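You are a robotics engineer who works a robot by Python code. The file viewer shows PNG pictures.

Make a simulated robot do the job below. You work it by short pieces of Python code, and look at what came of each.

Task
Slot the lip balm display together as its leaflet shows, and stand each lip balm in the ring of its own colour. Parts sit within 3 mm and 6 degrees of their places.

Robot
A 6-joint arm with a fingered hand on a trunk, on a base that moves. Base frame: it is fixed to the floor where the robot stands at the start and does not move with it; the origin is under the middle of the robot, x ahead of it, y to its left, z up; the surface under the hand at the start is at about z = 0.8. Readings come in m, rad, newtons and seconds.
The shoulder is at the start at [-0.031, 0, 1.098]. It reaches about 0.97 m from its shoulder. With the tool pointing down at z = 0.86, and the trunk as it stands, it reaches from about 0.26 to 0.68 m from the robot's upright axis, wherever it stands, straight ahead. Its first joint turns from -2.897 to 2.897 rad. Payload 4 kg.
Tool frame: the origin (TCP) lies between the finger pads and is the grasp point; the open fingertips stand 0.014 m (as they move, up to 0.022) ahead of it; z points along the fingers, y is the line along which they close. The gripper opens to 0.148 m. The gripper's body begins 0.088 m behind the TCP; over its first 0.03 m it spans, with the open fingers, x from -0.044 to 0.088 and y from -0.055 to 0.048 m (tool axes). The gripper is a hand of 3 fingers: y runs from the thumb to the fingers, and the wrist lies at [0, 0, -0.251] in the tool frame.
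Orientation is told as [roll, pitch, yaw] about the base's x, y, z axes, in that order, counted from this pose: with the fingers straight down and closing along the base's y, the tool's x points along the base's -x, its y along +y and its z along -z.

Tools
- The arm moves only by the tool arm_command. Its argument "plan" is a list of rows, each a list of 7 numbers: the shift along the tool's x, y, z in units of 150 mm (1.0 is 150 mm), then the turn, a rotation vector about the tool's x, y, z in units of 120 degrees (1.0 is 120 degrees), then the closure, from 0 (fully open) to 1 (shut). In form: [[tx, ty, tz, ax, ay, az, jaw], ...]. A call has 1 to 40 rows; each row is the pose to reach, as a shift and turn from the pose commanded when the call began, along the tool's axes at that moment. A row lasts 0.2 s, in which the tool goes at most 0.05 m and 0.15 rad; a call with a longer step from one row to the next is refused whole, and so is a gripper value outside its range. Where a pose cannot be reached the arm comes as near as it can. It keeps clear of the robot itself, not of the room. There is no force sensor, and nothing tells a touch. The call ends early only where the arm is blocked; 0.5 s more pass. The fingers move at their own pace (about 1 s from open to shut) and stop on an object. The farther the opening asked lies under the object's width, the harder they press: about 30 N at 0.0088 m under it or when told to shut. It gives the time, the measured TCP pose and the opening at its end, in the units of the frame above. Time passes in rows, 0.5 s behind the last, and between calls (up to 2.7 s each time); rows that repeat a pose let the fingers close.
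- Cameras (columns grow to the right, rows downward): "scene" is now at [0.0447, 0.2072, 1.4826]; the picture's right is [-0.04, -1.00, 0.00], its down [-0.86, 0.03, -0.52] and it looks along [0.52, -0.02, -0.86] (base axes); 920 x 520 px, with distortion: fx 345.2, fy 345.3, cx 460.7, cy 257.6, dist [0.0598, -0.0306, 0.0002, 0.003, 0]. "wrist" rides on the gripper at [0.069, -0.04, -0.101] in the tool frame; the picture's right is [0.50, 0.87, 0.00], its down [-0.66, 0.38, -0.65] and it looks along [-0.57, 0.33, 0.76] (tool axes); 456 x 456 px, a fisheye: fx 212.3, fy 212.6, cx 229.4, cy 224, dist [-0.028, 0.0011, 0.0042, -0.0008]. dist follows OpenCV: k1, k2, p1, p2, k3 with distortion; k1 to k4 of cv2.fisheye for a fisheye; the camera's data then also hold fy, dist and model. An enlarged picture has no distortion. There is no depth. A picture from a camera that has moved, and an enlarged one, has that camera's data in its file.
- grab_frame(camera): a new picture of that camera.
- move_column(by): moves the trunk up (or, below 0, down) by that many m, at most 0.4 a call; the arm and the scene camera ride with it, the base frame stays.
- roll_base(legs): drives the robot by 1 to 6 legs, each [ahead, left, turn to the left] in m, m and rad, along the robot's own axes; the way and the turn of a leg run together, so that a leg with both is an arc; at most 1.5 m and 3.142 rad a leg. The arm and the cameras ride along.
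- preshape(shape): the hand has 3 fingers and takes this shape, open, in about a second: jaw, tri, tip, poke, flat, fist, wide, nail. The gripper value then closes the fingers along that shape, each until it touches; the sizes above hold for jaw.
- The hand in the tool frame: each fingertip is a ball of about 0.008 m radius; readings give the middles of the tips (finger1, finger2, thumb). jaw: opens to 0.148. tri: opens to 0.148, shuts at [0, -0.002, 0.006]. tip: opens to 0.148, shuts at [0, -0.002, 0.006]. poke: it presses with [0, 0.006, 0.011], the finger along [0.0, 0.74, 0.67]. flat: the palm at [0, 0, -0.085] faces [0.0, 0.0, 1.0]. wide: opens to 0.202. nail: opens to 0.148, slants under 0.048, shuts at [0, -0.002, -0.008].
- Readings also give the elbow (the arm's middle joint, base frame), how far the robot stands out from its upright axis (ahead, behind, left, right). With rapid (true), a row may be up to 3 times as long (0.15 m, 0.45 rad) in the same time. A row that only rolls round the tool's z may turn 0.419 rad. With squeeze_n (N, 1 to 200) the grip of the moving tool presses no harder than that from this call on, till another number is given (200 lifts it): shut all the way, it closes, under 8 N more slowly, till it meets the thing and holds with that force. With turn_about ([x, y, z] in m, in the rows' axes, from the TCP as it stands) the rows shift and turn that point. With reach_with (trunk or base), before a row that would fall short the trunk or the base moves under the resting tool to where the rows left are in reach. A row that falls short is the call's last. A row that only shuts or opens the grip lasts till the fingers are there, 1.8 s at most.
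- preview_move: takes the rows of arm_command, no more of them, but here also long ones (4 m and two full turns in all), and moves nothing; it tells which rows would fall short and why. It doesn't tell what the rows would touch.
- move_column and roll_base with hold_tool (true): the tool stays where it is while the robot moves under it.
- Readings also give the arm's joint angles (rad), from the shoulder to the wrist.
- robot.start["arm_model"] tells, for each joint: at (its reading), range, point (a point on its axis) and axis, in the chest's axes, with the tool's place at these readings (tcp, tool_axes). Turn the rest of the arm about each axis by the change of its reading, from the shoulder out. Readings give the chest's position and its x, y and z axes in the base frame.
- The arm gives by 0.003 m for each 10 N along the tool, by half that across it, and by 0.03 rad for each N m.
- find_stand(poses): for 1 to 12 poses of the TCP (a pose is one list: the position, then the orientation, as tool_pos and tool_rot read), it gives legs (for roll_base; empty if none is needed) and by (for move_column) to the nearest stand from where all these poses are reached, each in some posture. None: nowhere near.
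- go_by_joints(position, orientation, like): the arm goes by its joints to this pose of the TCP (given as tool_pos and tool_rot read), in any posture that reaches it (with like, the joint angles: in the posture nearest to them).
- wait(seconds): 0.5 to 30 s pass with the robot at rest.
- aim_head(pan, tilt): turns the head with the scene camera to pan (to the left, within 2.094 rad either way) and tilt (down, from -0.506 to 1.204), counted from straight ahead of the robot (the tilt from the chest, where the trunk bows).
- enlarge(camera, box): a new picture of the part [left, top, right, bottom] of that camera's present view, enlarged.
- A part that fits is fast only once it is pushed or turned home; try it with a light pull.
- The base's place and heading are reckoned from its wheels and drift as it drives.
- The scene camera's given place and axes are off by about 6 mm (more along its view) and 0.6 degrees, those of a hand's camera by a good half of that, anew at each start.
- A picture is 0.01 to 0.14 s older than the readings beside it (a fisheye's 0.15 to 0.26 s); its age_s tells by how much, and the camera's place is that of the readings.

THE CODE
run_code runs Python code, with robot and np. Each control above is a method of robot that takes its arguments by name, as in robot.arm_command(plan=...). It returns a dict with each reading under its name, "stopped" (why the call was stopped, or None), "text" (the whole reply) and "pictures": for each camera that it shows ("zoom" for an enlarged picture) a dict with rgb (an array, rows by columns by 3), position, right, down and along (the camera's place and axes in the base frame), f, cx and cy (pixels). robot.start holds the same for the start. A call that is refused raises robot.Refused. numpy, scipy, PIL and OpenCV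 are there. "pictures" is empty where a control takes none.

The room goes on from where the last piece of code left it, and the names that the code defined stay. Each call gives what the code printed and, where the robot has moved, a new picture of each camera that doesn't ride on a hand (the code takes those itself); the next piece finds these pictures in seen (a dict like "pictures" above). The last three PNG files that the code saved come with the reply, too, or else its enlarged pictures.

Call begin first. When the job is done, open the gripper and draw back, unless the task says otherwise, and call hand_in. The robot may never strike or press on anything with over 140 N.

Request:
begin()

```text
The code runs in /workdir/runs/start0.
time_s: 0.0
tool_pos: [0.209, 0.275, 1.1108]
tool_rot: [-0.001, 0.0, 0.0]
finger_gap: 0.1479
shape: jaw
fingertips: [[0.0714, 0.041, 0.0056], [-0.0706, 0.0412, 0.0065], [-0.0001, -0.082, 0.0058]]
joint angles: [-0.951, -0.103, 0.0, 2.012, -0.138, 1.145, -0.567]
elbow: [0.0277, -0.0028, 1.4699]
trunk travel left (down, up): [-0.25, 0.067]
robot x, y, heading: [0.0015, -0.0011, -0.002]
stands out: [0.292, 0.293, 0.337, 0.26]
chest position: [-0.0618, 0.0005, 1.1023]
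chest axes: [[0.988, 0.0, -0.1542], [0.0, 1.0, 0.0], [0.1542, 0.0, 0.988]]
head pan, tilt: [-0.038, 1.026]
at 0 s; pictures: scene
```

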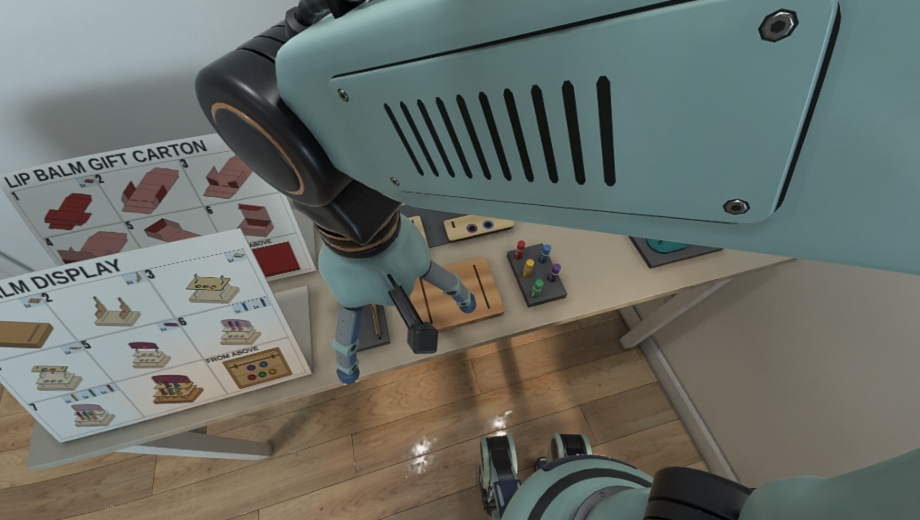

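```python
import json
def show(d,ind=0):
    for k,v in d.items():
        if k=='pictures':
            for c,p in v.items():
                print(c,{kk:(vv if kk!='rgb' else vv.shape) for kk,vv in p.items()})
        else: print(k,':',v)
show(robot.start)
from PIL import Image
r=robot.enlarge(camera='scene',box=[0,220,320,450])
show(r)
Image.fromarray(r['pictures']['zoom']['rgb']).save('a.png')
r=robot.grab_frame(camera='wrist')
show(r)
Image.fromarray(r['pictures']['wrist']['rgb']).save('b.png')
```

```text
stopped : None
text : time_s: 0.0
tool_pos: [0.209, 0.275, 1.1108]
tool_rot: [-0.001, 0.0, 0.0]
finger_gap: 0.1479
shape: jaw
fingertips: [[0.0714, 0.041, 0.0056], [-0.0706, 0.0412, 0.0065], [-0.0001, -0.082, 0.0058]]
joint angles: [-0.951, -0.103, 0.0, 2.012, -0.138, 1.145, -0.567]
elbow: [0.0277, -0.0028, 1.4699]
trunk travel left (down, up): [-0.25, 0.067]
robot x, y, heading: [0.0015, -0.0011, -0.002]
stands out: [0.292, 0.293, 0.337, 0.26]
chest position: [-0.0618, 0.0005, 1.1023]
chest axes: [[0.988, 0.0, -0.1542], [0.0, 1.0, 0.0], [0.1542, 0.0, 0.988]]
head pan, tilt: [-0.038, 1.026]
time_s : 0.0
tool_pos : [0.209, 0.275, 1.1108]
tool_rot : [-0.001, 0.0, 0.0]
finger_gap : 0.1479
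shape : jaw
fingertips : [[0.0714, 0.041, 0.0056], [-0.0706, 0.0412, 0.0065], [-0.0001, -0.082, 0.0058]]
joint angles : [-0.951, -0.103, 0.0, 2.012, -0.138, 1.145, -0.567]
elbow : [0.0277, -0.0028, 1.4699]
trunk travel left (down, up) : [-0.25, 0.067]
robot x, y, heading : [0.0015, -0.0011, -0.002]
stands out : [0.292, 0.293, 0.337, 0.26]
chest position : [-0.0618, 0.0005, 1.1023]
chest axes : [[0.988, 0.0, -0.1542], [0.0, 1.0, 0.0], [0.1542, 0.0, 0.988]]
head pan, tilt : [-0.038, 1.026]
scene {'position': array([0.0447, 0.2072, 1.4826]), 'right': array([-0.0385, -0.9993,  0.    ]), 'down': array([-0.8552,  0.033 , -0.5173]), 'along': array([ 0.5169, -0.0199, -0.8558]), 'f': 345.2, 'cx': 460.7, 'cy': 257.6, 'fy': 345.3, 'dist': array([ 0.0598, -0.0306,  0.0002,  0.003 ,  0.    ]), 'model': 'radial', 'age_s': 0.019, 'rgb': (520, 920, 3)}
wrist {'position': array([0.1396, 0.2357, 1.2104]), 'right': array([-0.5003,  0.8658, -0.0017]), 'down': array([0.6542, 0.3794, 0.6543]), 'along': array([ 0.5672,  0.3262, -0.7563]), 'f': 212.3, 'cx': 229.4, 'cy': 224.0, 'fy': 212.6, 'dist': array([-0.028 ,  0.0011,  0.0042, -0.0008]), 'model': 'fisheye', 'age_s': 0.195, 'rgb': (456, 456, 3)}
arm_model : {'at': [-0.95173, -0.10245, 0.0, 2.01254, -0.1384, 1.14494, -0.56723], 'range': [[-2.86234, 2.86234], [-1.46608, 2.05949], [0.0, 0.0], [0.03491, 2.56563], [-2.86234, 2.86234], [-2.00713, 2.00713], [-3.00197, 3.00197]], 'point': [[0.03, 0.0, -0.1675], [0.03, 0.0, 0.0], [0.0233, -0.0094, 0.1117], [0.0297, -0.0004, 0.3763], [0.0976, 0.0948, 0.3754], [0.2262, 0.2753, 0.2972], [0.237, 0.2753, 0.228]], 'axis': [[0.0, 0.0, -1.0], [-0.8144, 0.5803, 0.0], [0.0, 0.0, 0.0], [-0.8144, 0.5803, 0.0], [0.5472, 0.768, -0.3327], [-0.8332, 0.5374, -0.1301], [0.1542, 0.0, -0.988]], 'slides': [False, False,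 False, False, False, False, False], 'tcp': [0.2648, 0.2753, 0.0495], 'tool_axes': [[-0.988, 0.0, -0.1542], [0.0, 1.0, 0.0], [0.1542, 0.0, -0.988]]}
stopped : None
text : 2.20 times; it has an f, cx and cy of its own
2.20 times; it has an f, cx and cy of its own : 
zoom {'position': array([0.0447, 0.2072, 1.4826]), 'right': array([-0.0385, -0.9993,  0.    ]), 'down': array([-0.8552,  0.033 , -0.5173]), 'along': array([ 0.5169, -0.0199, -0.8558]), 'f': 760.0, 'cx': 1135.9, 'cy': 82.9, 'age_s': 0.019, 'rgb': (518, 920, 3)}
stopped : None
text : taken
taken : 
wrist {'position': array([0.1396, 0.2357, 1.2104]), 'right': array([-0.5003,  0.8658, -0.0017]), 'down': array([0.6542, 0.3794, 0.6543]), 'along': array([ 0.5672,  0.3262, -0.7563]), 'f': 212.3, 'cx': 229.4, 'cy': 224.0, 'fy': 212.6, 'dist': array([-0.028 ,  0.0011,  0.0042, -0.0008]), 'model': 'fisheye', 'age_s': 0.195, 'rgb': (456, 456, 3)}
at 0 s; pictures: a.png, b.png
```

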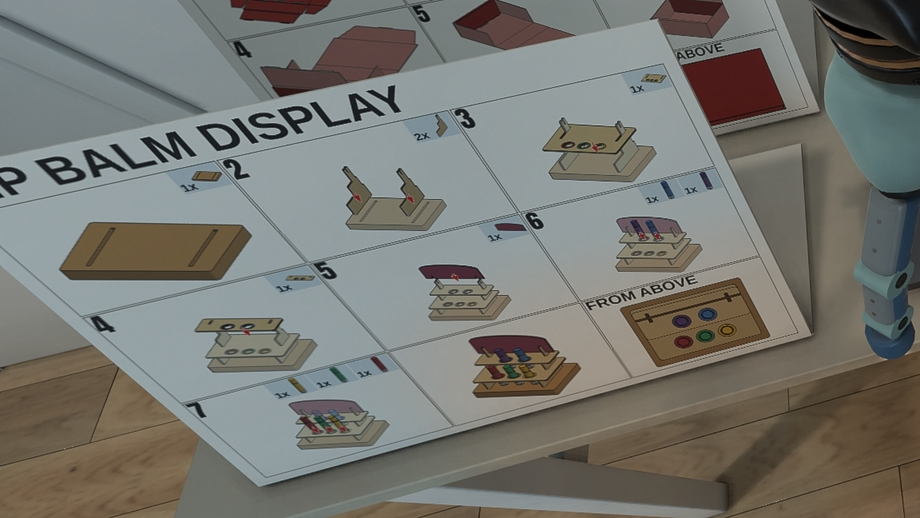

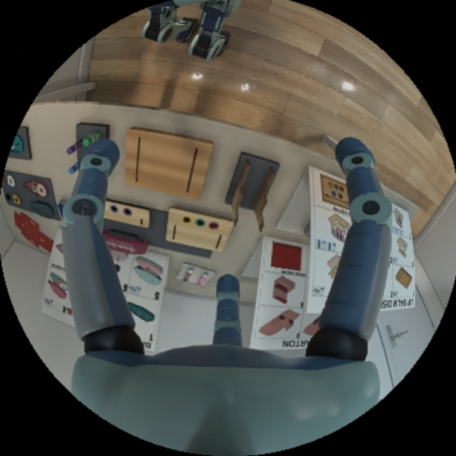

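```python
def zoom(cam,box,name=None):
    r=robot.enlarge(camera=cam,box=box)
    p=r['pictures']['zoom']
    if name: Image.fromarray(p['rgb']).save(name)
    return p
zoom('scene',[70,260,170,340],'a.png')
zoom('scene',[165,240,265,320],'b.png')
zoom('scene',[200,325,300,400],'c.png')
```

```text
at 0 s; pictures: a.png, b.png, c.png
```

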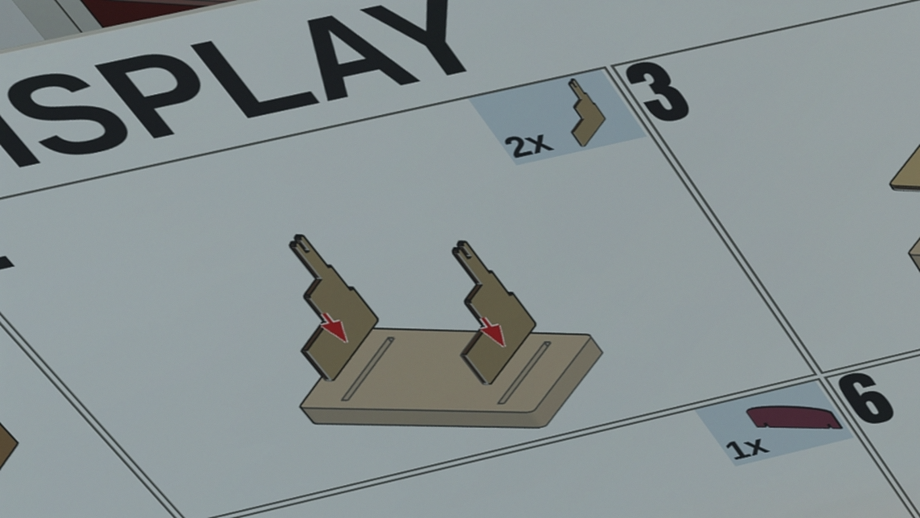

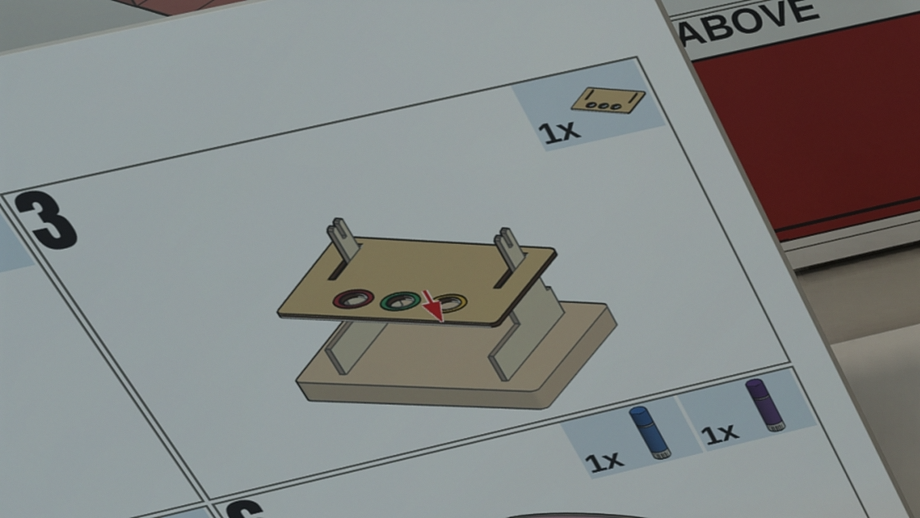

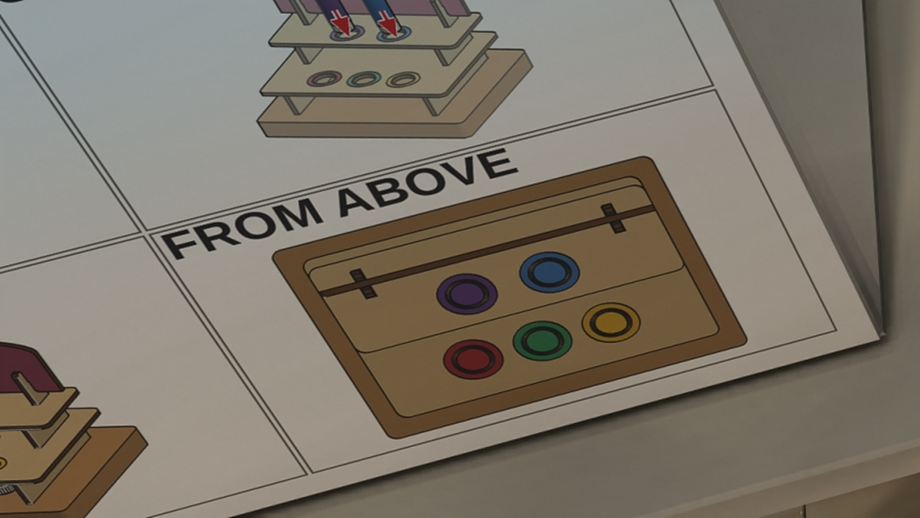

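```python
zoom('scene',[15,335,105,405],'a.png')
zoom('scene',[110,315,200,385],'b.png')
zoom('scene',[130,355,220,425],'c.png')
```

```text
at 0 s; pictures: a.png, b.png, c.png
```

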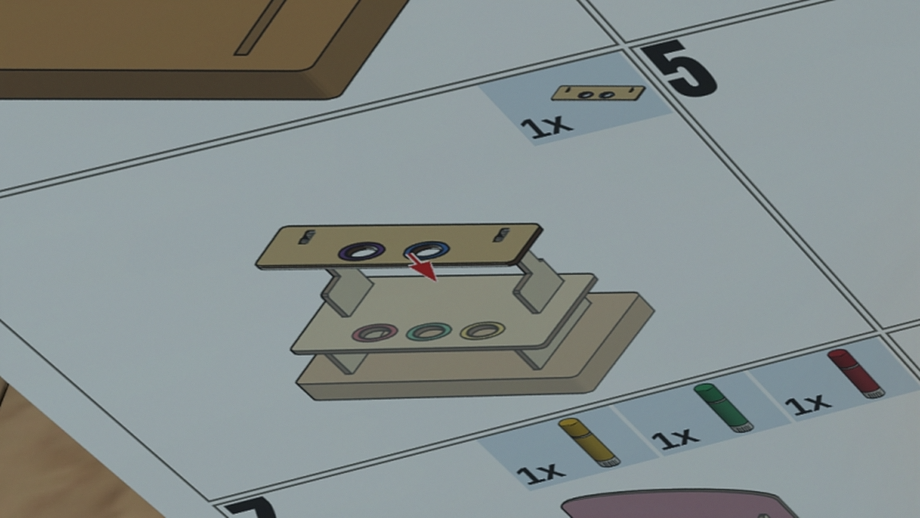

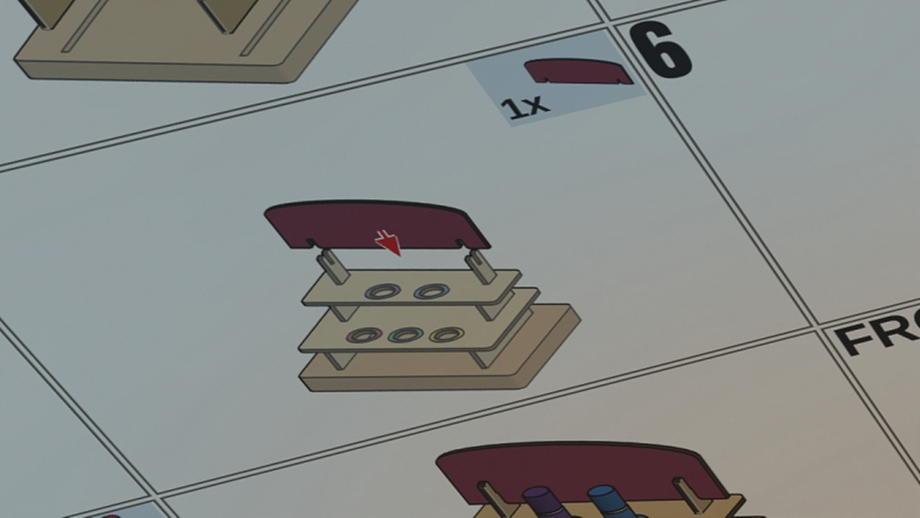

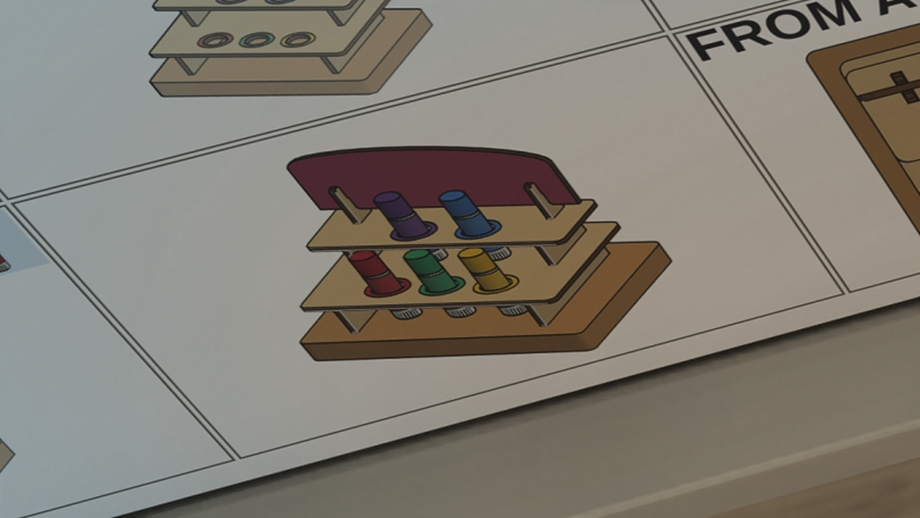

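```python
p=zoom('wrist',[60,100,290,300],'a.png')
print({k:v for k,v in p.items() if k!='rgb'})
p=zoom('wrist',[200,130,300,250],'b.png')
p=zoom('scene',[330,200,600,360],'c.png')
```

```text
{'position': array([0.1396, 0.2357, 1.2104]), 'right': array([-0.5003,  0.8658, -0.0017]), 'down': array([0.6542, 0.3794, 0.6543]), 'along': array([ 0.5672,  0.3262, -0.7563]), 'f': 279.6, 'cx': 361.1, 'cy': 289.1, 'age_s': 0.195}
at 0 s; pictures: a.png, b.png, c.png
```

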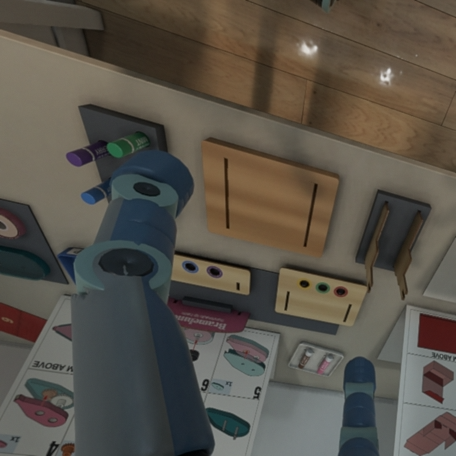

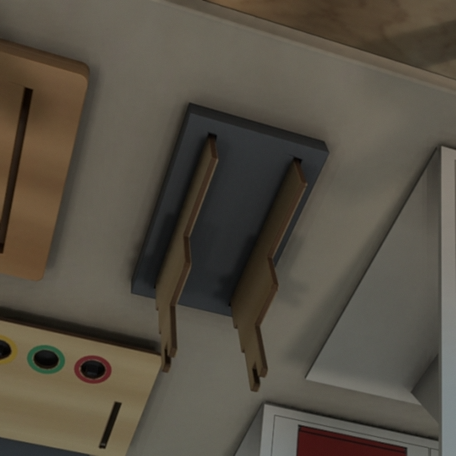

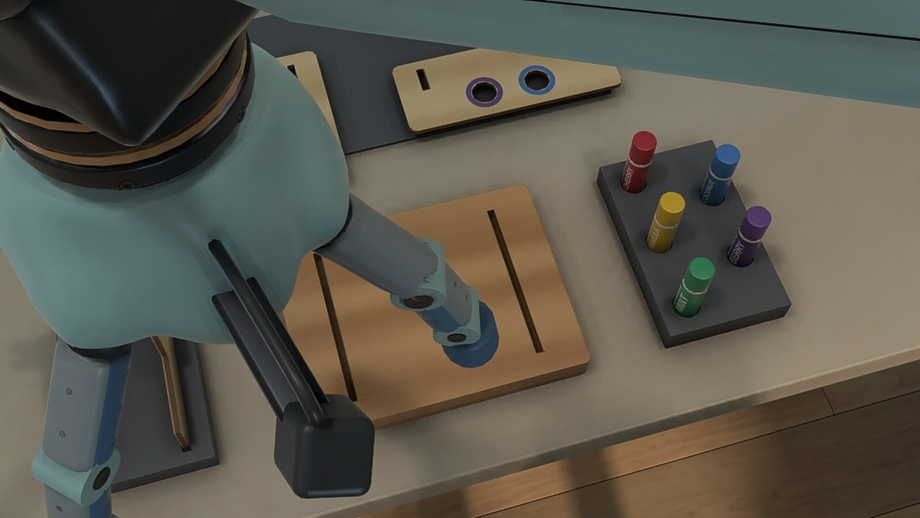

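```python
import cv2
from scipy.spatial.transform import Rotation as Rot
R0=np.diag([-1.,1,-1])
def rpy2R(rpy): return Rot.from_euler('xyz',rpy).as_matrix()@R0
def R2rpy(R): return Rot.from_matrix(R@R0.T).as_euler('xyz')
def ray(p,u,v):
    m=p.get('model')
    if m is None or 'dist' not in p:
        x=(u-p['cx'])/p['f']; y=(v-p['cy'])/p.get('fy',p['f'])
    else:
        K=np.array([[p['f'],0,p['cx']],[0,p['fy'],p['cy']],[0,0,1]])
        pt=np.array([[[u,v]]],float)
        if m=='fisheye': x,y=cv2.fisheye.undistortPoints(pt,K,np.array(p['dist'],float))[0,0]
        else: x,y=cv2.undistortPoints(pt,K,np.array(p['dist'],float))[0,0]
    d=np.array(p['along'])+x*np.array(p['right'])+y*np.array(p['down'])
    return np.array(p['position'],float),d/np.linalg.norm(d)
def onz(p,u,v,z):
    o,d=ray(p,u,v); return o+d*(z-o[2])/d[2]
def proj(p,X):
    X=np.atleast_2d(X)-p['position']
    c=np.stack([X@p['right'],X@p['down'],X@p['along']],1)
    m=p.get('model')
    if m is None or 'dist' not in p:
        return np.stack([p['cx']+p['f']*c[:,0]/c[:,2],p['cy']+p.get('fy',p['f'])*c[:,1]/c[:,2]],1)
    K=np.array([[p['f'],0,p['cx']],[0,p['fy'],p['cy']],[0,0,1]])
    if m=='fisheye':
        return cv2.fisheye.projectPoints(c[None].astype(float),np.zeros(3),np.zeros(3),K,np.array(p['dist'],float))[0][0]
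    return cv2.projectPoints(c.astype(float),np.zeros(3),np.zeros(3),K,np.array(p['dist'],float))[0][:,0]
def tri(obs):
    A=np.zeros((3,3));b=np.zeros(3);rs=[]
    for p,u,v in obs:
        o,d=ray(p,u,v);M=np.eye(3)-np.outer(d,d);A+=M;b+=M@o;rs.append((o,M))
    X=np.linalg.solve(A,b)
    return X,[round(float(np.linalg.norm(M@(X-o)))*1000,2) for o,M in rs]
np.set_printoptions(precision=4,suppress=True,linewidth=160)
S0=robot.start['pictures']['scene']
for n,(u,v) in dict(edgeL=(30,467),edgeR=(790,260),edgeM=(500,340),baseFR=(502,313),baseBR=(484,257),balm=(535,275),rack=(372,335)).items():
    print(n,onz(S0,u,v,0.8))
print(robot.preview_move.__doc__)
print([a for a in dir(robot) if not a.startswith('_')])
```

```text
edgeL [0.0697 0.9432 0.8   ]
edgeR [ 0.4228 -0.5388  0.8   ]
edgeM [0.2605 0.12   0.8   ]
baseFR [0.3178 0.11   0.8   ]
baseBR [0.4565 0.1375 0.8   ]
balm [0.4053 0.0274 0.8   ]
rack [0.2809 0.3782 0.8   ]
None
['Refused', 'start']
at 0 s; pictures: none, as the robot has not moved
```

```python
ST={'r':robot.start,'jaw':0.0}
def upd(r):
    if 'tool_pos' in r: ST['r']=r
    return r
def pose():
    r=ST['r']; return np.array(r['tool_pos'],float),rpy2R(r['tool_rot'])
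ST['cp'],ST['cR']=pose()
def sync():
    ST['cp'],ST['cR']=pose()
def rows_to(wps,jaw=None,step=0.04,rstep=0.12,hold=0):
    # wps: list of (pos,R); from commanded pose
    p0,Rc=ST['cp'],ST['cR']; rows=[]; pa,Ra=p0,Rc
    j=ST['jaw'] if jaw is None else jaw
    for pb,Rb in wps:
        pb=np.array(pb,float)
        rv=Rot.from_matrix(Ra.T@Rb).as_rotvec()
        n=max(1,int(np.ceil(max(np.linalg.norm(pb-pa)/step,np.linalg.norm(rv)/rstep)-1e-9)))
        for i in range(1,n+1):
            t=i/n; p=pa+(pb-pa)*t; R=Ra@Rot.from_rotvec(rv*t).as_matrix()
            rows.append(list(Rc.T@(p-p0)/0.15)+list(Rot.from_matrix(Rc.T@R).as_rotvec()/np.radians(120))+[j])
        pa,Ra=pb,Rb
    rows+= [rows[-1]]*hold
    return [[float(x) for x in r] for r in rows]
def brief(r):
    print('t',r.get('time_s'),'pos',r['tool_pos'],'rpy',np.round(np.degrees(r['tool_rot']),2),'gap',r['finger_gap'],'stopped',r['stopped'])
def move(p=None,R=None,jaw=None,step=0.04,rstep=0.12,hold=0,quiet=False,**kw):
    p=ST['cp'] if p is None else np.array(p,float); R=ST['cR'] if R is None else R
    rows=rows_to([(p,R)],jaw,step,rstep,hold)
    if len(rows)>40:
        rv=Rot.from_matrix(ST['cR'].T@R).as_rotvec()
        r=move((ST['cp']+p)/2,ST['cR']@Rot.from_rotvec(rv/2).as_matrix(),jaw,step,rstep,0,True,**kw)
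        if r['stopped']: return r
        return move(p,R,jaw,step,rstep,hold,quiet,**kw)
    r=upd(robot.arm_command(plan=rows,**kw))
    if jaw is not None: ST['jaw']=jaw
    ST['cp'],ST['cR']=p.copy(),R.copy()
    if r['stopped']:
        print('STOPPED',r['text']); sync()
    if not quiet:
        brief(r); pm,Rm=pose(); print('   err mm',np.round((pm-p)*1000,2),'deg',np.round(np.degrees(Rot.from_matrix(Rm@R.T).as_rotvec()),2))
    return r
def preview(p,R):
    rows=rows_to([(p,R)],None,0.1,0.4)
    print(robot.preview_move(plan=rows)['text'])
def Rd(yaw,pitch=0,roll=0): return rpy2R(np.radians([roll,pitch,yaw]))
preview([0.33,-0.25,1.11],Rd(0))
r=move([0.33,-0.25,1.11],Rd(0)); print(r['text'])
```

```text
every row is in reach
fingertips at the last pose, as now bent (base frame): [[0.259, -0.209, 1.104], [0.401, -0.209, 1.104], [0.33, -0.332, 1.104]]
t 3.3 pos [0.3295, -0.2497, 1.1084] rpy [0.34 0.11 0.  ] gap 0.1479 stopped None
   err mm [-0.5  0.3 -1.6] deg [ 0.34  0.11 -0.  ]
time_s: 3.3
tool_pos: [0.3295, -0.2497, 1.1084]
tool_rot: [0.006, 0.002, 0.0]
finger_gap: 0.1479
shape: jaw
fingertips: [[0.0714, 0.041, 0.0056], [-0.0706, 0.0412, 0.0065], [-0.0001, -0.082, 0.0058]]
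joint angles: [0.67, 0.059, 0.0, 1.789, 0.106, 1.176, -2.276]
elbow: [0.073, -0.0347, 1.4598]
joints allow a turn about the tool's z of: [5.236, -0.698]
trunk travel left (down, up): [-0.25, 0.067]
robot x, y, heading: [0.0015, -0.0011, -0.002]
stands out: [0.412, 0.293, 0.337, 0.34]
chest position: [-0.0618, 0.0004, 1.1023]
chest axes: [[0.988, 0.0, -0.1542], [0.0, 1.0, 0.0], [0.1542, 0.0, 0.988]]
head pan, tilt: [-0.038, 1.026]
at 3 s; pictures: scene
```

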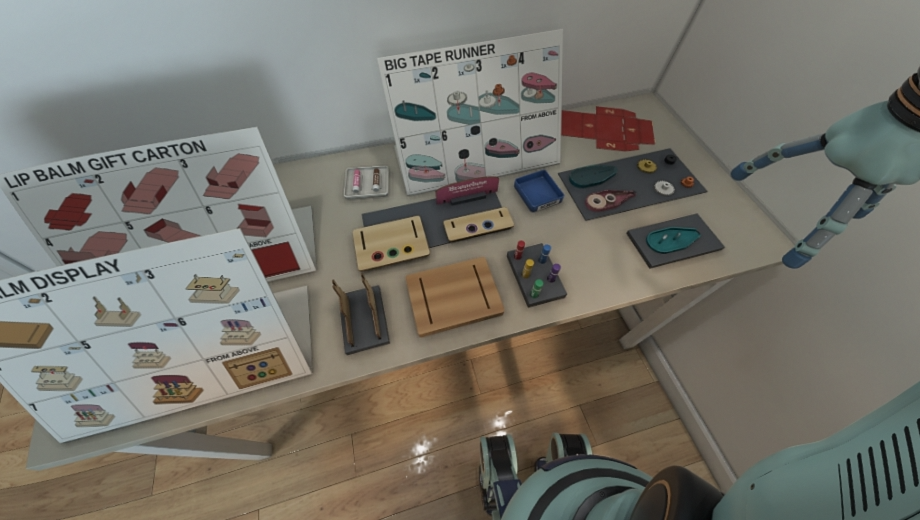

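```python
Z={}
Z['s_all']=zoom('scene',[310,160,590,370],'a.png')
Z['s_rack']=zoom('scene',[300,265,440,365],'b.png')
Z['s_shelf']=zoom('scene',[345,170,520,280],'c.png')
for k in Z: print(k,{kk:v for kk,v in Z[k].items() if kk!='rgb'})
```

```text
s_all {'position': array([0.0447, 0.2072, 1.4826]), 'right': array([-0.0386, -0.9993,  0.    ]), 'down': array([-0.8552,  0.033 , -0.5173]), 'along': array([ 0.5169, -0.0199, -0.8558]), 'f': 855.5, 'cx': 487.1, 'cy': 240.7, 'age_s': 0.044}
s_rack {'position': array([0.0447, 0.2072, 1.4826]), 'right': array([-0.0386, -0.9993,  0.    ]), 'down': array([-0.8552,  0.033 , -0.5173]), 'along': array([ 0.5169, -0.0199, -0.8558]), 'f': 1795.5, 'cx': 928.7, 'cy': -38.0, 'age_s': 0.044}
s_shelf {'position': array([0.0447, 0.2072, 1.4826]), 'right': array([-0.0386, -0.9993,  0.    ]), 'down': array([-0.8552,  0.033 , -0.5173]), 'along': array([ 0.5169, -0.0199, -0.8558]), 'f': 1630.1, 'cx': 592.5, 'cy': 411.8, 'age_s': 0.044}
at 3 s; pictures: a.png, b.png, c.png
```

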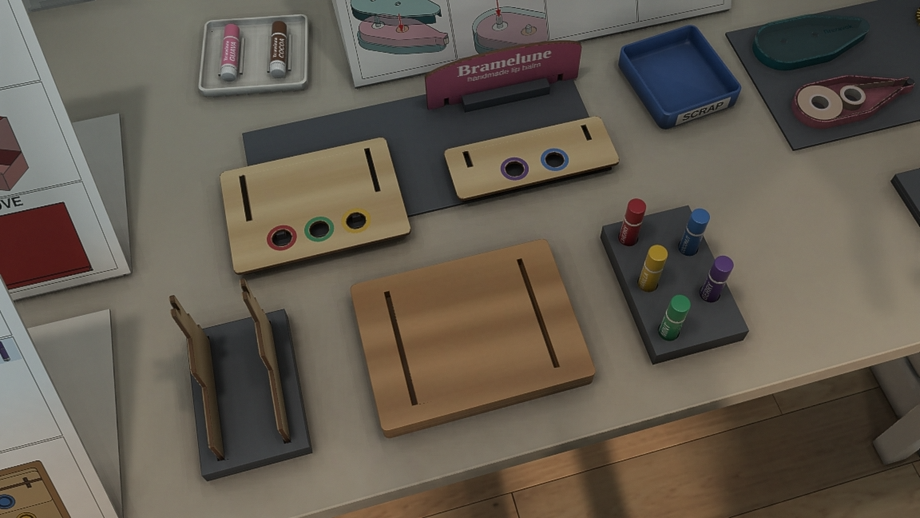

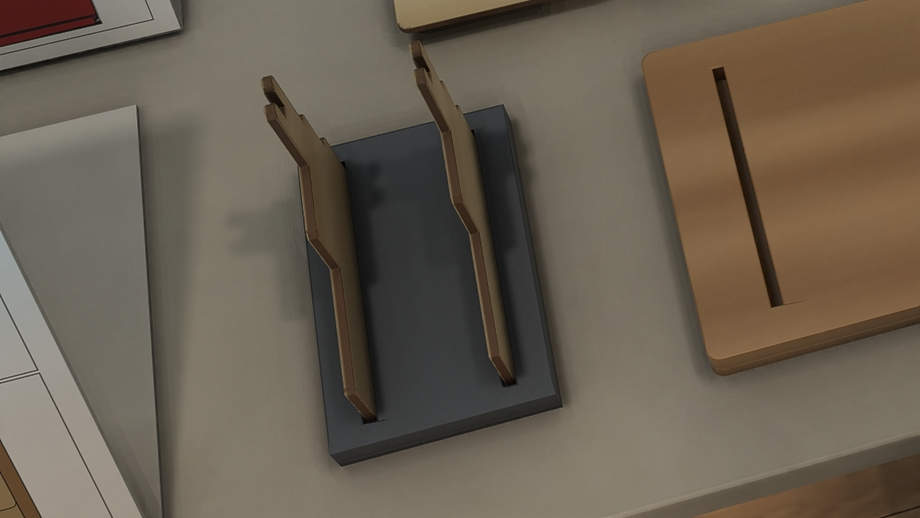

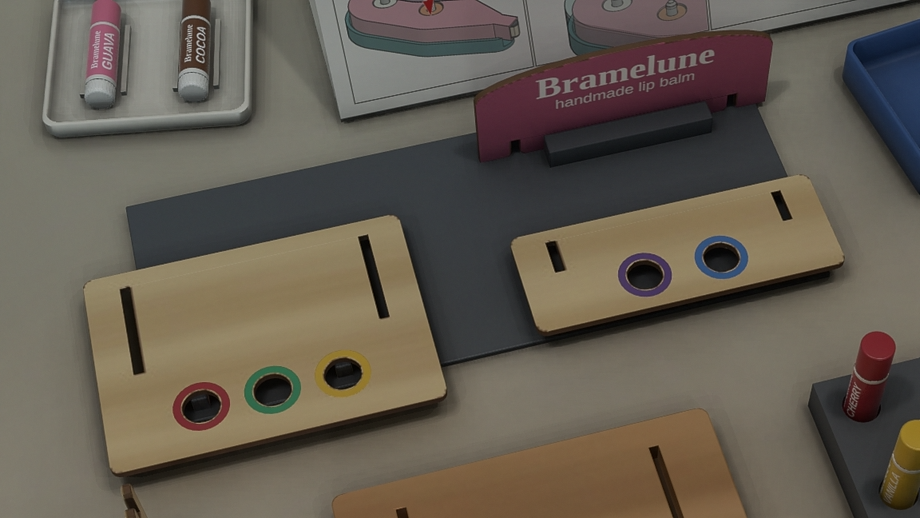

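```python
p=Z['s_all']
pts=dict(slotLb=(387,292,.815),slotLf=(416,404,.815),slotRb=(519,259,.815),slotRf=(557,367,.815),
 sh1_bl=(220,172,.82),sh1_br=(385,137,.82),sh1_fr=(411,230,.82),sh1_fl=(234,272,.82),
 sh2_bl=(444,149,.82),sh2_br=(601,116,.82),sh2_fr=(620,162,.82),sh2_fl=(458,199,.82),
 hdr_l=(428,108,.803),hdr_r=(578,77,.803),rackLf=(220,459,.812),rackRf=(288,442,.812),
 red=(636,205,.87),green=(680,302,.87),leafL=(353,86,.8),leafR=(731,10,.8))
for k,(u,v,z) in pts.items(): print(k,onz(p,u,v,z))
r=move([0.33,0.2,1.05],Rd(13.4))
r=robot.grab_frame(camera='wrist'); Image.fromarray(r['pictures']['wrist']['rgb']).resize((912,912),Image.LANCZOS).save('a.png')
print(ST['r']['text'])
```

```text
slotLb [0.3986 0.2817 0.815 ]
slotLf [0.2943 0.2558 0.815 ]
slotRb [0.4276 0.1637 0.815 ]
slotRf [0.3222 0.138  0.815 ]
sh1_bl [0.531  0.4427 0.82  ]
sh1_br [0.567  0.2869 0.82  ]
sh1_fr [0.459  0.2607 0.82  ]
sh1_fl [0.4212 0.417  0.82  ]
sh2_bl [0.5501 0.2295 0.82  ]
sh2_br [0.5851 0.0733 0.82  ]
sh2_fr [0.5281 0.0611 0.82  ]
sh2_fl [0.4914 0.2172 0.82  ]
hdr_l [0.6162 0.2458 0.803 ]
hdr_r [0.6521 0.0883 0.803 ]
rackLf [0.2556 0.4112 0.812 ]
rackRf [0.2674 0.3584 0.812 ]
red [0.4456 0.0639 0.87  ]
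green [0.3513 0.0406 0.87  ]
leafL [0.6515 0.3243 0.8   ]
leafR [ 0.7466 -0.0917  0.8   ]
t 6.2 pos [0.3279, 0.201, 1.0501] rpy [-0.29 -0.23 13.24] gap 0.1479 stopped None
   err mm [-2.1  1.   0.1] deg [-0.23 -0.29 -0.17]
time_s: 6.2
tool_pos: [0.3279, 0.201, 1.0501]
tool_rot: [-0.005, -0.004, 0.231]
finger_gap: 0.1479
shape: jaw
fingertips: [[0.0714, 0.041, 0.0056], [-0.0706, 0.0412, 0.0065], [-0.0001, -0.082, 0.0058]]
joint angles: [-0.559, 0.04, 0.0, 1.984, -0.103, 0.986, -1.19]
elbow: [0.0709, 0.0251, 1.4577]
joints allow a turn about the tool's z of: [4.189, -1.745]
trunk travel left (down, up): [-0.25, 0.067]
robot x, y, heading: [0.0015, -0.0011, -0.002]
stands out: [0.4, 0.293, 0.337, 0.26]
chest position: [-0.0618, 0.0005, 1.1023]
chest axes: [[0.9881, 0.0, -0.1541], [0.0, 1.0, 0.0], [0.1541, 0.0, 0.9881]]
head pan, tilt: [-0.038, 1.026]
at 6 s; pictures: scene, a.png
```

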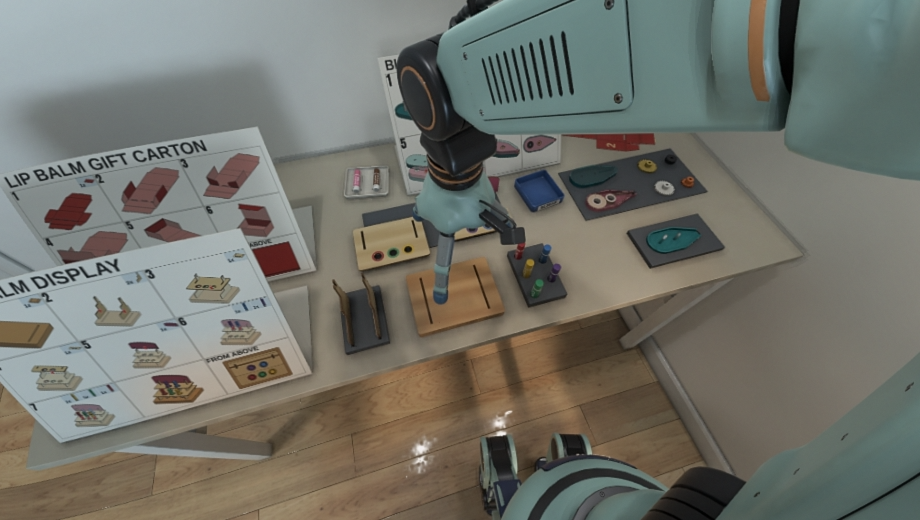

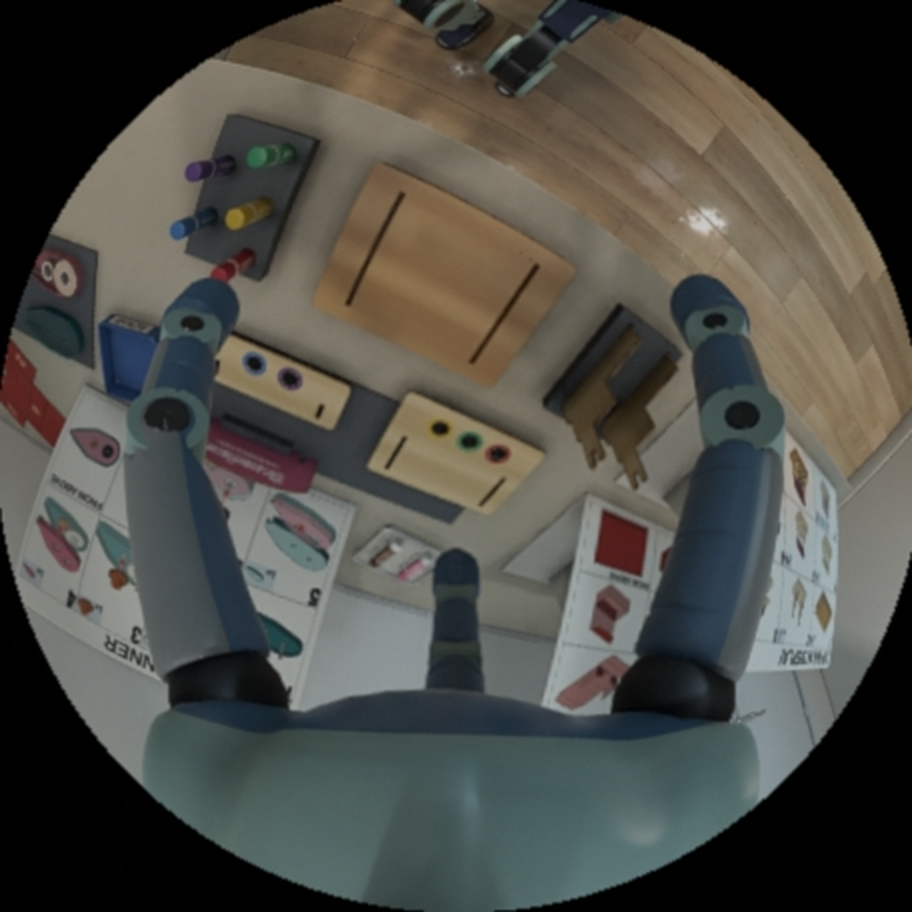

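```python
import time, pickle
DB={}
W0=robot.start['pictures']['wrist']
def campic(cam):
    return robot.grab_frame(camera=cam)['pictures'][cam]
def zoom3(cam,P,name=None,pad=6,full=None,save=None,minw=None):
    full=campic(cam) if full is None else full
    uv=proj(full,np.array(P,float))
    H,Wd=full['rgb'].shape[:2]
    l,t=uv.min(0)-pad; r_,b=uv.max(0)+pad
    w=max(r_-l,(b-t)*Wd/H, minw or Wd/6); h=w*H/Wd
    cx,cy=(l+r_)/2,(t+b)/2
    box=[cx-w/2,cy-h/2,cx+w/2,cy+h/2]
    box=[int(round(max(0,box[0]))),int(round(max(0,box[1]))),int(round(min(Wd,box[2]))),int(round(min(H,box[3])))]
    p=dict(robot.enlarge(camera=cam,box=box)['pictures']['zoom'])
    p['cam']=cam; p['tp'],p['tR']=pose(); p['t']=ST['r']['time_s']
    if name: DB[name]=p
    if save: Image.fromarray(p['rgb']).save(save)
    return p
def montage(ims,fn,cols=2,scale=1):
    ims=[i['rgb'] if isinstance(i,dict) else i for i in ims]
    h=max(i.shape[0] for i in ims); w=max(i.shape[1] for i in ims)
    rows=(len(ims)+cols-1)//cols
    M=np.zeros((rows*h,cols*w,3),np.uint8)
    for k,i in enumerate(ims): M[k//cols*h:k//cols*h+i.shape[0],k%cols*w:k%cols*w+i.shape[1]]=i
    im=Image.fromarray(M)
    if scale!=1: im=im.resize((int(M.shape[1]*scale),int(M.shape[0]*scale)),Image.LANCZOS)
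    im.save(fn)
REG=dict(
 base=[[.405,.305,.815],[.28,.275,.815],[.445,.14,.815],[.315,.11,.815]],
 sh1=[[.531,.4427,.82],[.567,.287,.82],[.459,.26,.82],[.421,.417,.82]],
 sh2=[[.55,.2295,.82],[.585,.073,.82],[.528,.061,.82],[.491,.217,.82]],
 rack=[[.25,.43,.8],[.265,.34,.8],[.38,.37,.8],[.36,.45,.8],[.34,.43,.93],[.355,.38,.93]],
 balm=[[.34,.07,.8],[.36,-.02,.8],[.47,.0,.8],[.45,.09,.8],[.4456,.064,.87],[.35,.04,.87],[.46,.01,.87]],
 hdr=[[.616,.246,.8],[.652,.088,.8],[.616,.246,.86],[.652,.088,.86]])
def survey(tag,keys):
    full=campic('wrist'); out=[]
    for k in keys:
        try: out.append(zoom3('wrist',REG[k],tag+'_'+k,full=full))
        except Exception as e: print(k,e)
    return out
t0=time.time()
o=survey('v1',['base','sh1','sh2','rack','balm','hdr'])
montage(o,'a.png',3)
print(time.time()-t0,[ (round(p['f']),p['rgb'].shape) for p in o])
```

```text
8.061076641082764 [(502, (456, 456, 3)), (900, (456, 456, 3)), (761, (456, 456, 3)), (683, (456, 456, 3)), (406, (456, 456, 3)), (812, (456, 456, 3))]
at 6 s; pictures: a.png
```

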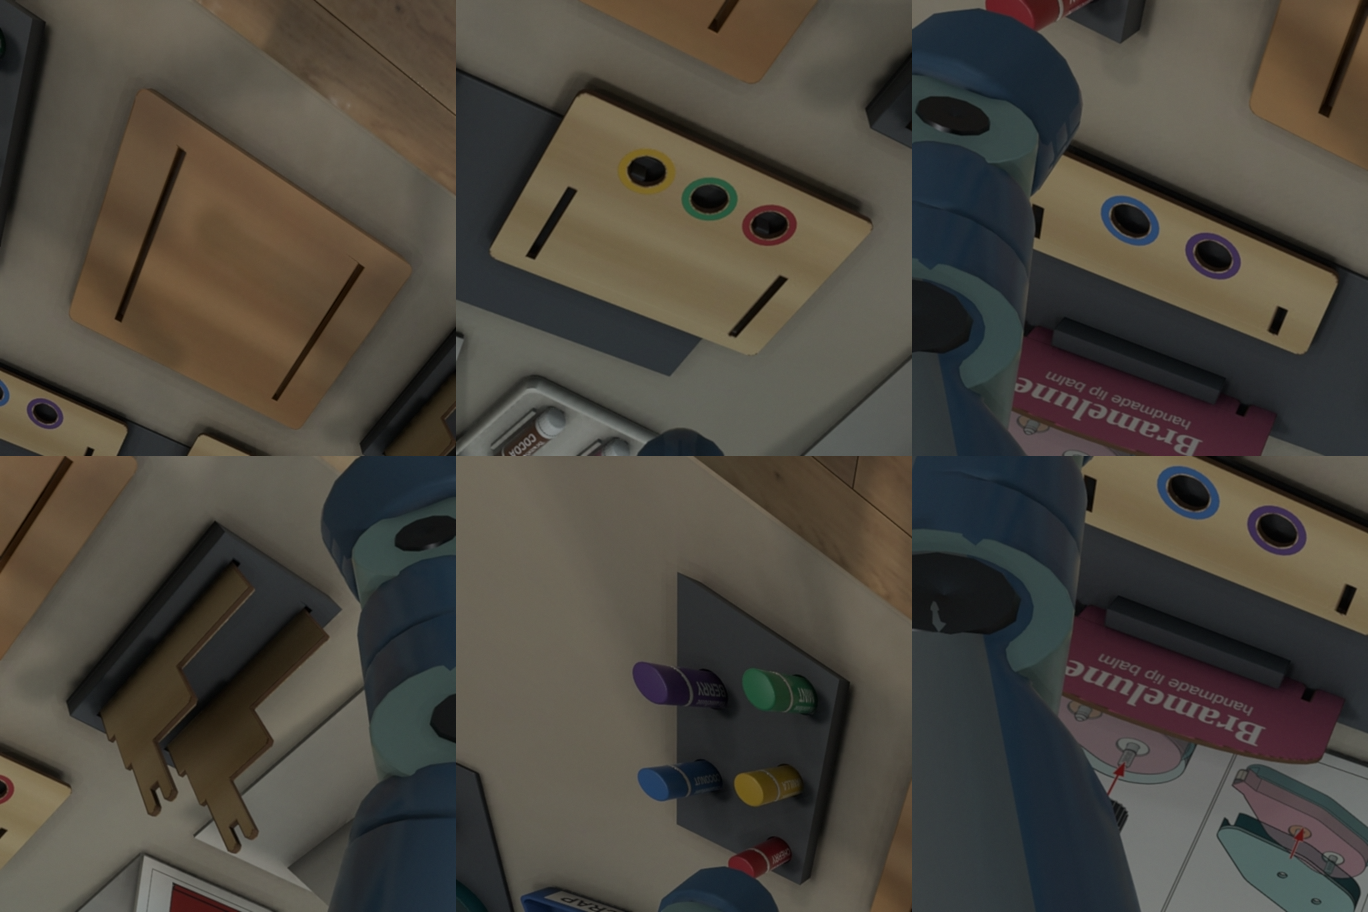

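```python
r=move([0.42,0.2,1.04],Rd(-76.6))
o=survey('v2',['base','sh1','sh2','rack','balm','hdr']); montage(o,'a.png',3)
r=move([0.42,0.25,1.04],Rd(-166.6))
o=survey('v3',['base','sh1','sh2','rack','balm','hdr']); montage(o,'b.png',3)
print(ST['r']['text'])
```

```text
t 9.4 pos [0.4185, 0.1993, 1.0421] rpy [  0.23   0.29 -76.6 ] gap 0.1479 stopped None
   err mm [-1.5 -0.7  2.1] deg [ 0.33 -0.16 -0.01]
t 12.6 pos [0.4203, 0.2494, 1.0389] rpy [   0.11   -0.4  -166.5 ] gap 0.1479 stopped None
   err mm [ 0.3 -0.6 -1.1] deg [-0.2   0.36  0.1 ]
time_s: 12.6
tool_pos: [0.4203, 0.2494, 1.0389]
tool_rot: [0.002, -0.007, -2.906]
finger_gap: 0.1479
shape: jaw
fingertips: [[0.0714, 0.041, 0.0056], [-0.0706, 0.0412, 0.0065], [-0.0001, -0.082, 0.0058]]
joint angles: [-0.539, 0.305, 0.0, 1.627, -0.091, 1.084, 1.913]
elbow: [0.1488, 0.078, 1.4192]
joints allow a turn about the tool's z of: [1.047, -4.887]
trunk travel left (down, up): [-0.25, 0.067]
robot x, y, heading: [0.0015, -0.0011, -0.002]
stands out: [0.509, 0.293, 0.339, 0.26]
chest position: [-0.0618, 0.0005, 1.1023]
chest axes: [[0.988, 0.0, -0.1542], [0.0, 1.0, 0.0], [0.1542, 0.0, 0.988]]
head pan, tilt: [-0.038, 1.026]
at 13 s; pictures: scene, a.png, b.png
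```

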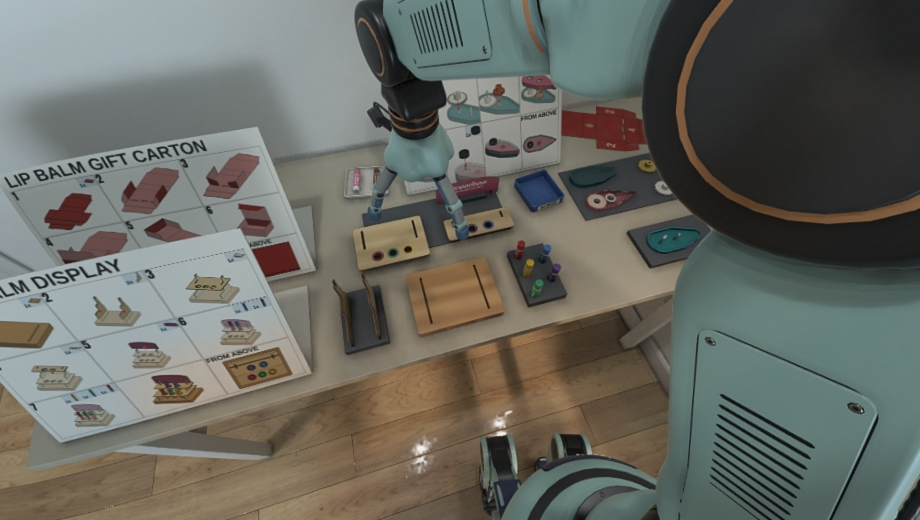

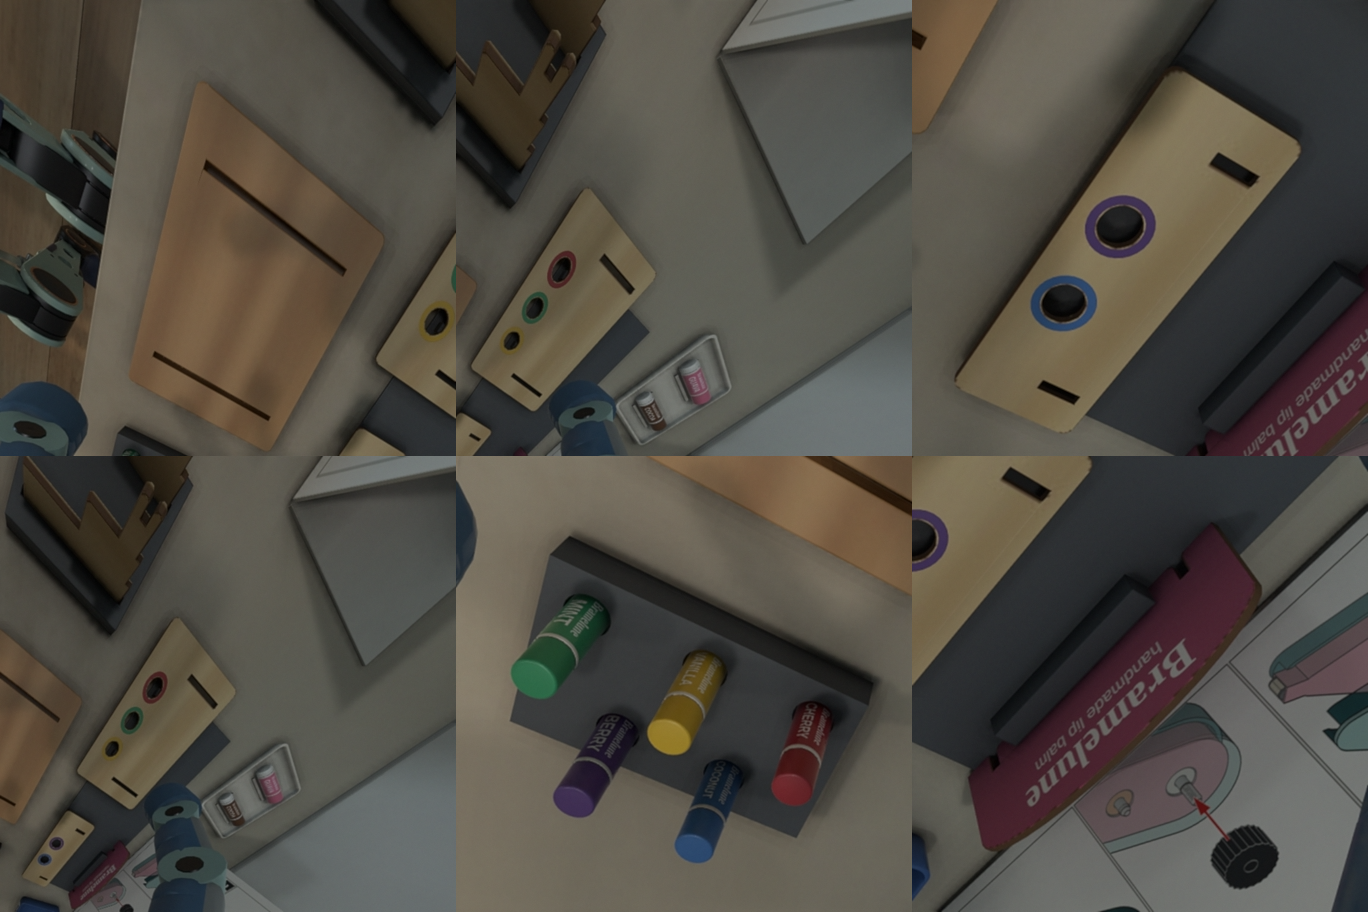

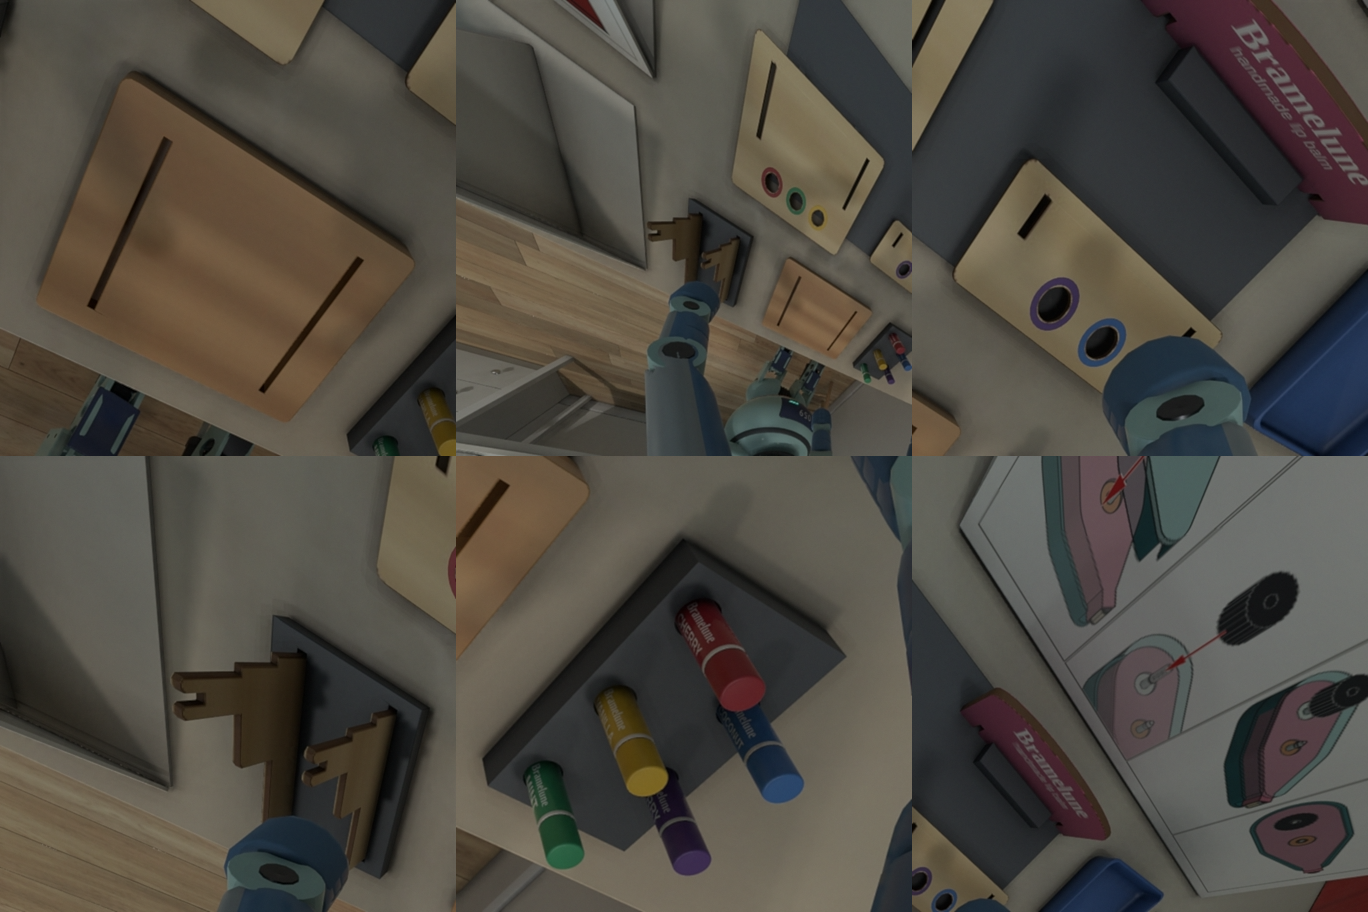

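```python
r=move([0.45,0.33,1.04],Rd(-76.6))
o=survey('v4',['base','sh1','sh2','rack','balm','hdr']); montage(o,'a.png',3)
r=move([0.44,0.30,1.04],Rd(13.4))
o=survey('v5',['base','sh1','sh2','rack','balm','hdr']); montage(o,'b.png',3)
r=move([0.36,0.25,1.04],Rd(95))
o=survey('v6',['base','sh1','sh2','rack','balm','hdr']); montage(o,'c.png',3)
print(ST['r']['text'])
```

```text
t 15.9 pos [0.4494, 0.3286, 1.0396] rpy [ -0.06   0.23 -76.83] gap 0.1479 stopped None
   err mm [-0.6 -1.4 -0.4] deg [ 0.21  0.11 -0.23]
t 19.1 pos [0.4395, 0.3001, 1.0394] rpy [ 0.23 -0.23 13.52] gap 0.1479 stopped None
   err mm [-0.5  0.1 -0.6] deg [ 0.28 -0.17  0.12]
t 21.9 pos [0.3595, 0.251, 1.0406] rpy [-0.06  0.06 95.  ] gap 0.1479 stopped None
   err mm [-0.5  1.   0.6] deg [-0.05 -0.06 -0.  ]
time_s: 21.9
tool_pos: [0.3595, 0.251, 1.0406]
tool_rot: [-0.001, 0.001, 1.658]
finger_gap: 0.1479
shape: jaw
fingertips: [[0.0714, 0.041, 0.0056], [-0.0706, 0.0412, 0.0065], [-0.0001, -0.082, 0.0058]]
joint angles: [-0.614, 0.183, 0.0, 1.819, -0.108, 1.014, -2.562]
elbow: [0.108, 0.062, 1.4434]
joints allow a turn about the tool's z of: [5.585, -0.349]
trunk travel left (down, up): [-0.25, 0.067]
robot x, y, heading: [0.0015, -0.0011, -0.002]
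stands out: [0.451, 0.293, 0.337, 0.26]
chest position: [-0.0619, 0.0003, 1.1022]
chest axes: [[0.9881, 0.0, -0.1541], [0.0, 1.0, 0.0001], [0.1541, -0.0001, 0.9881]]
head pan, tilt: [-0.038, 1.026]
at 22 s; pictures: scene, a.png, b.png, c.png
```

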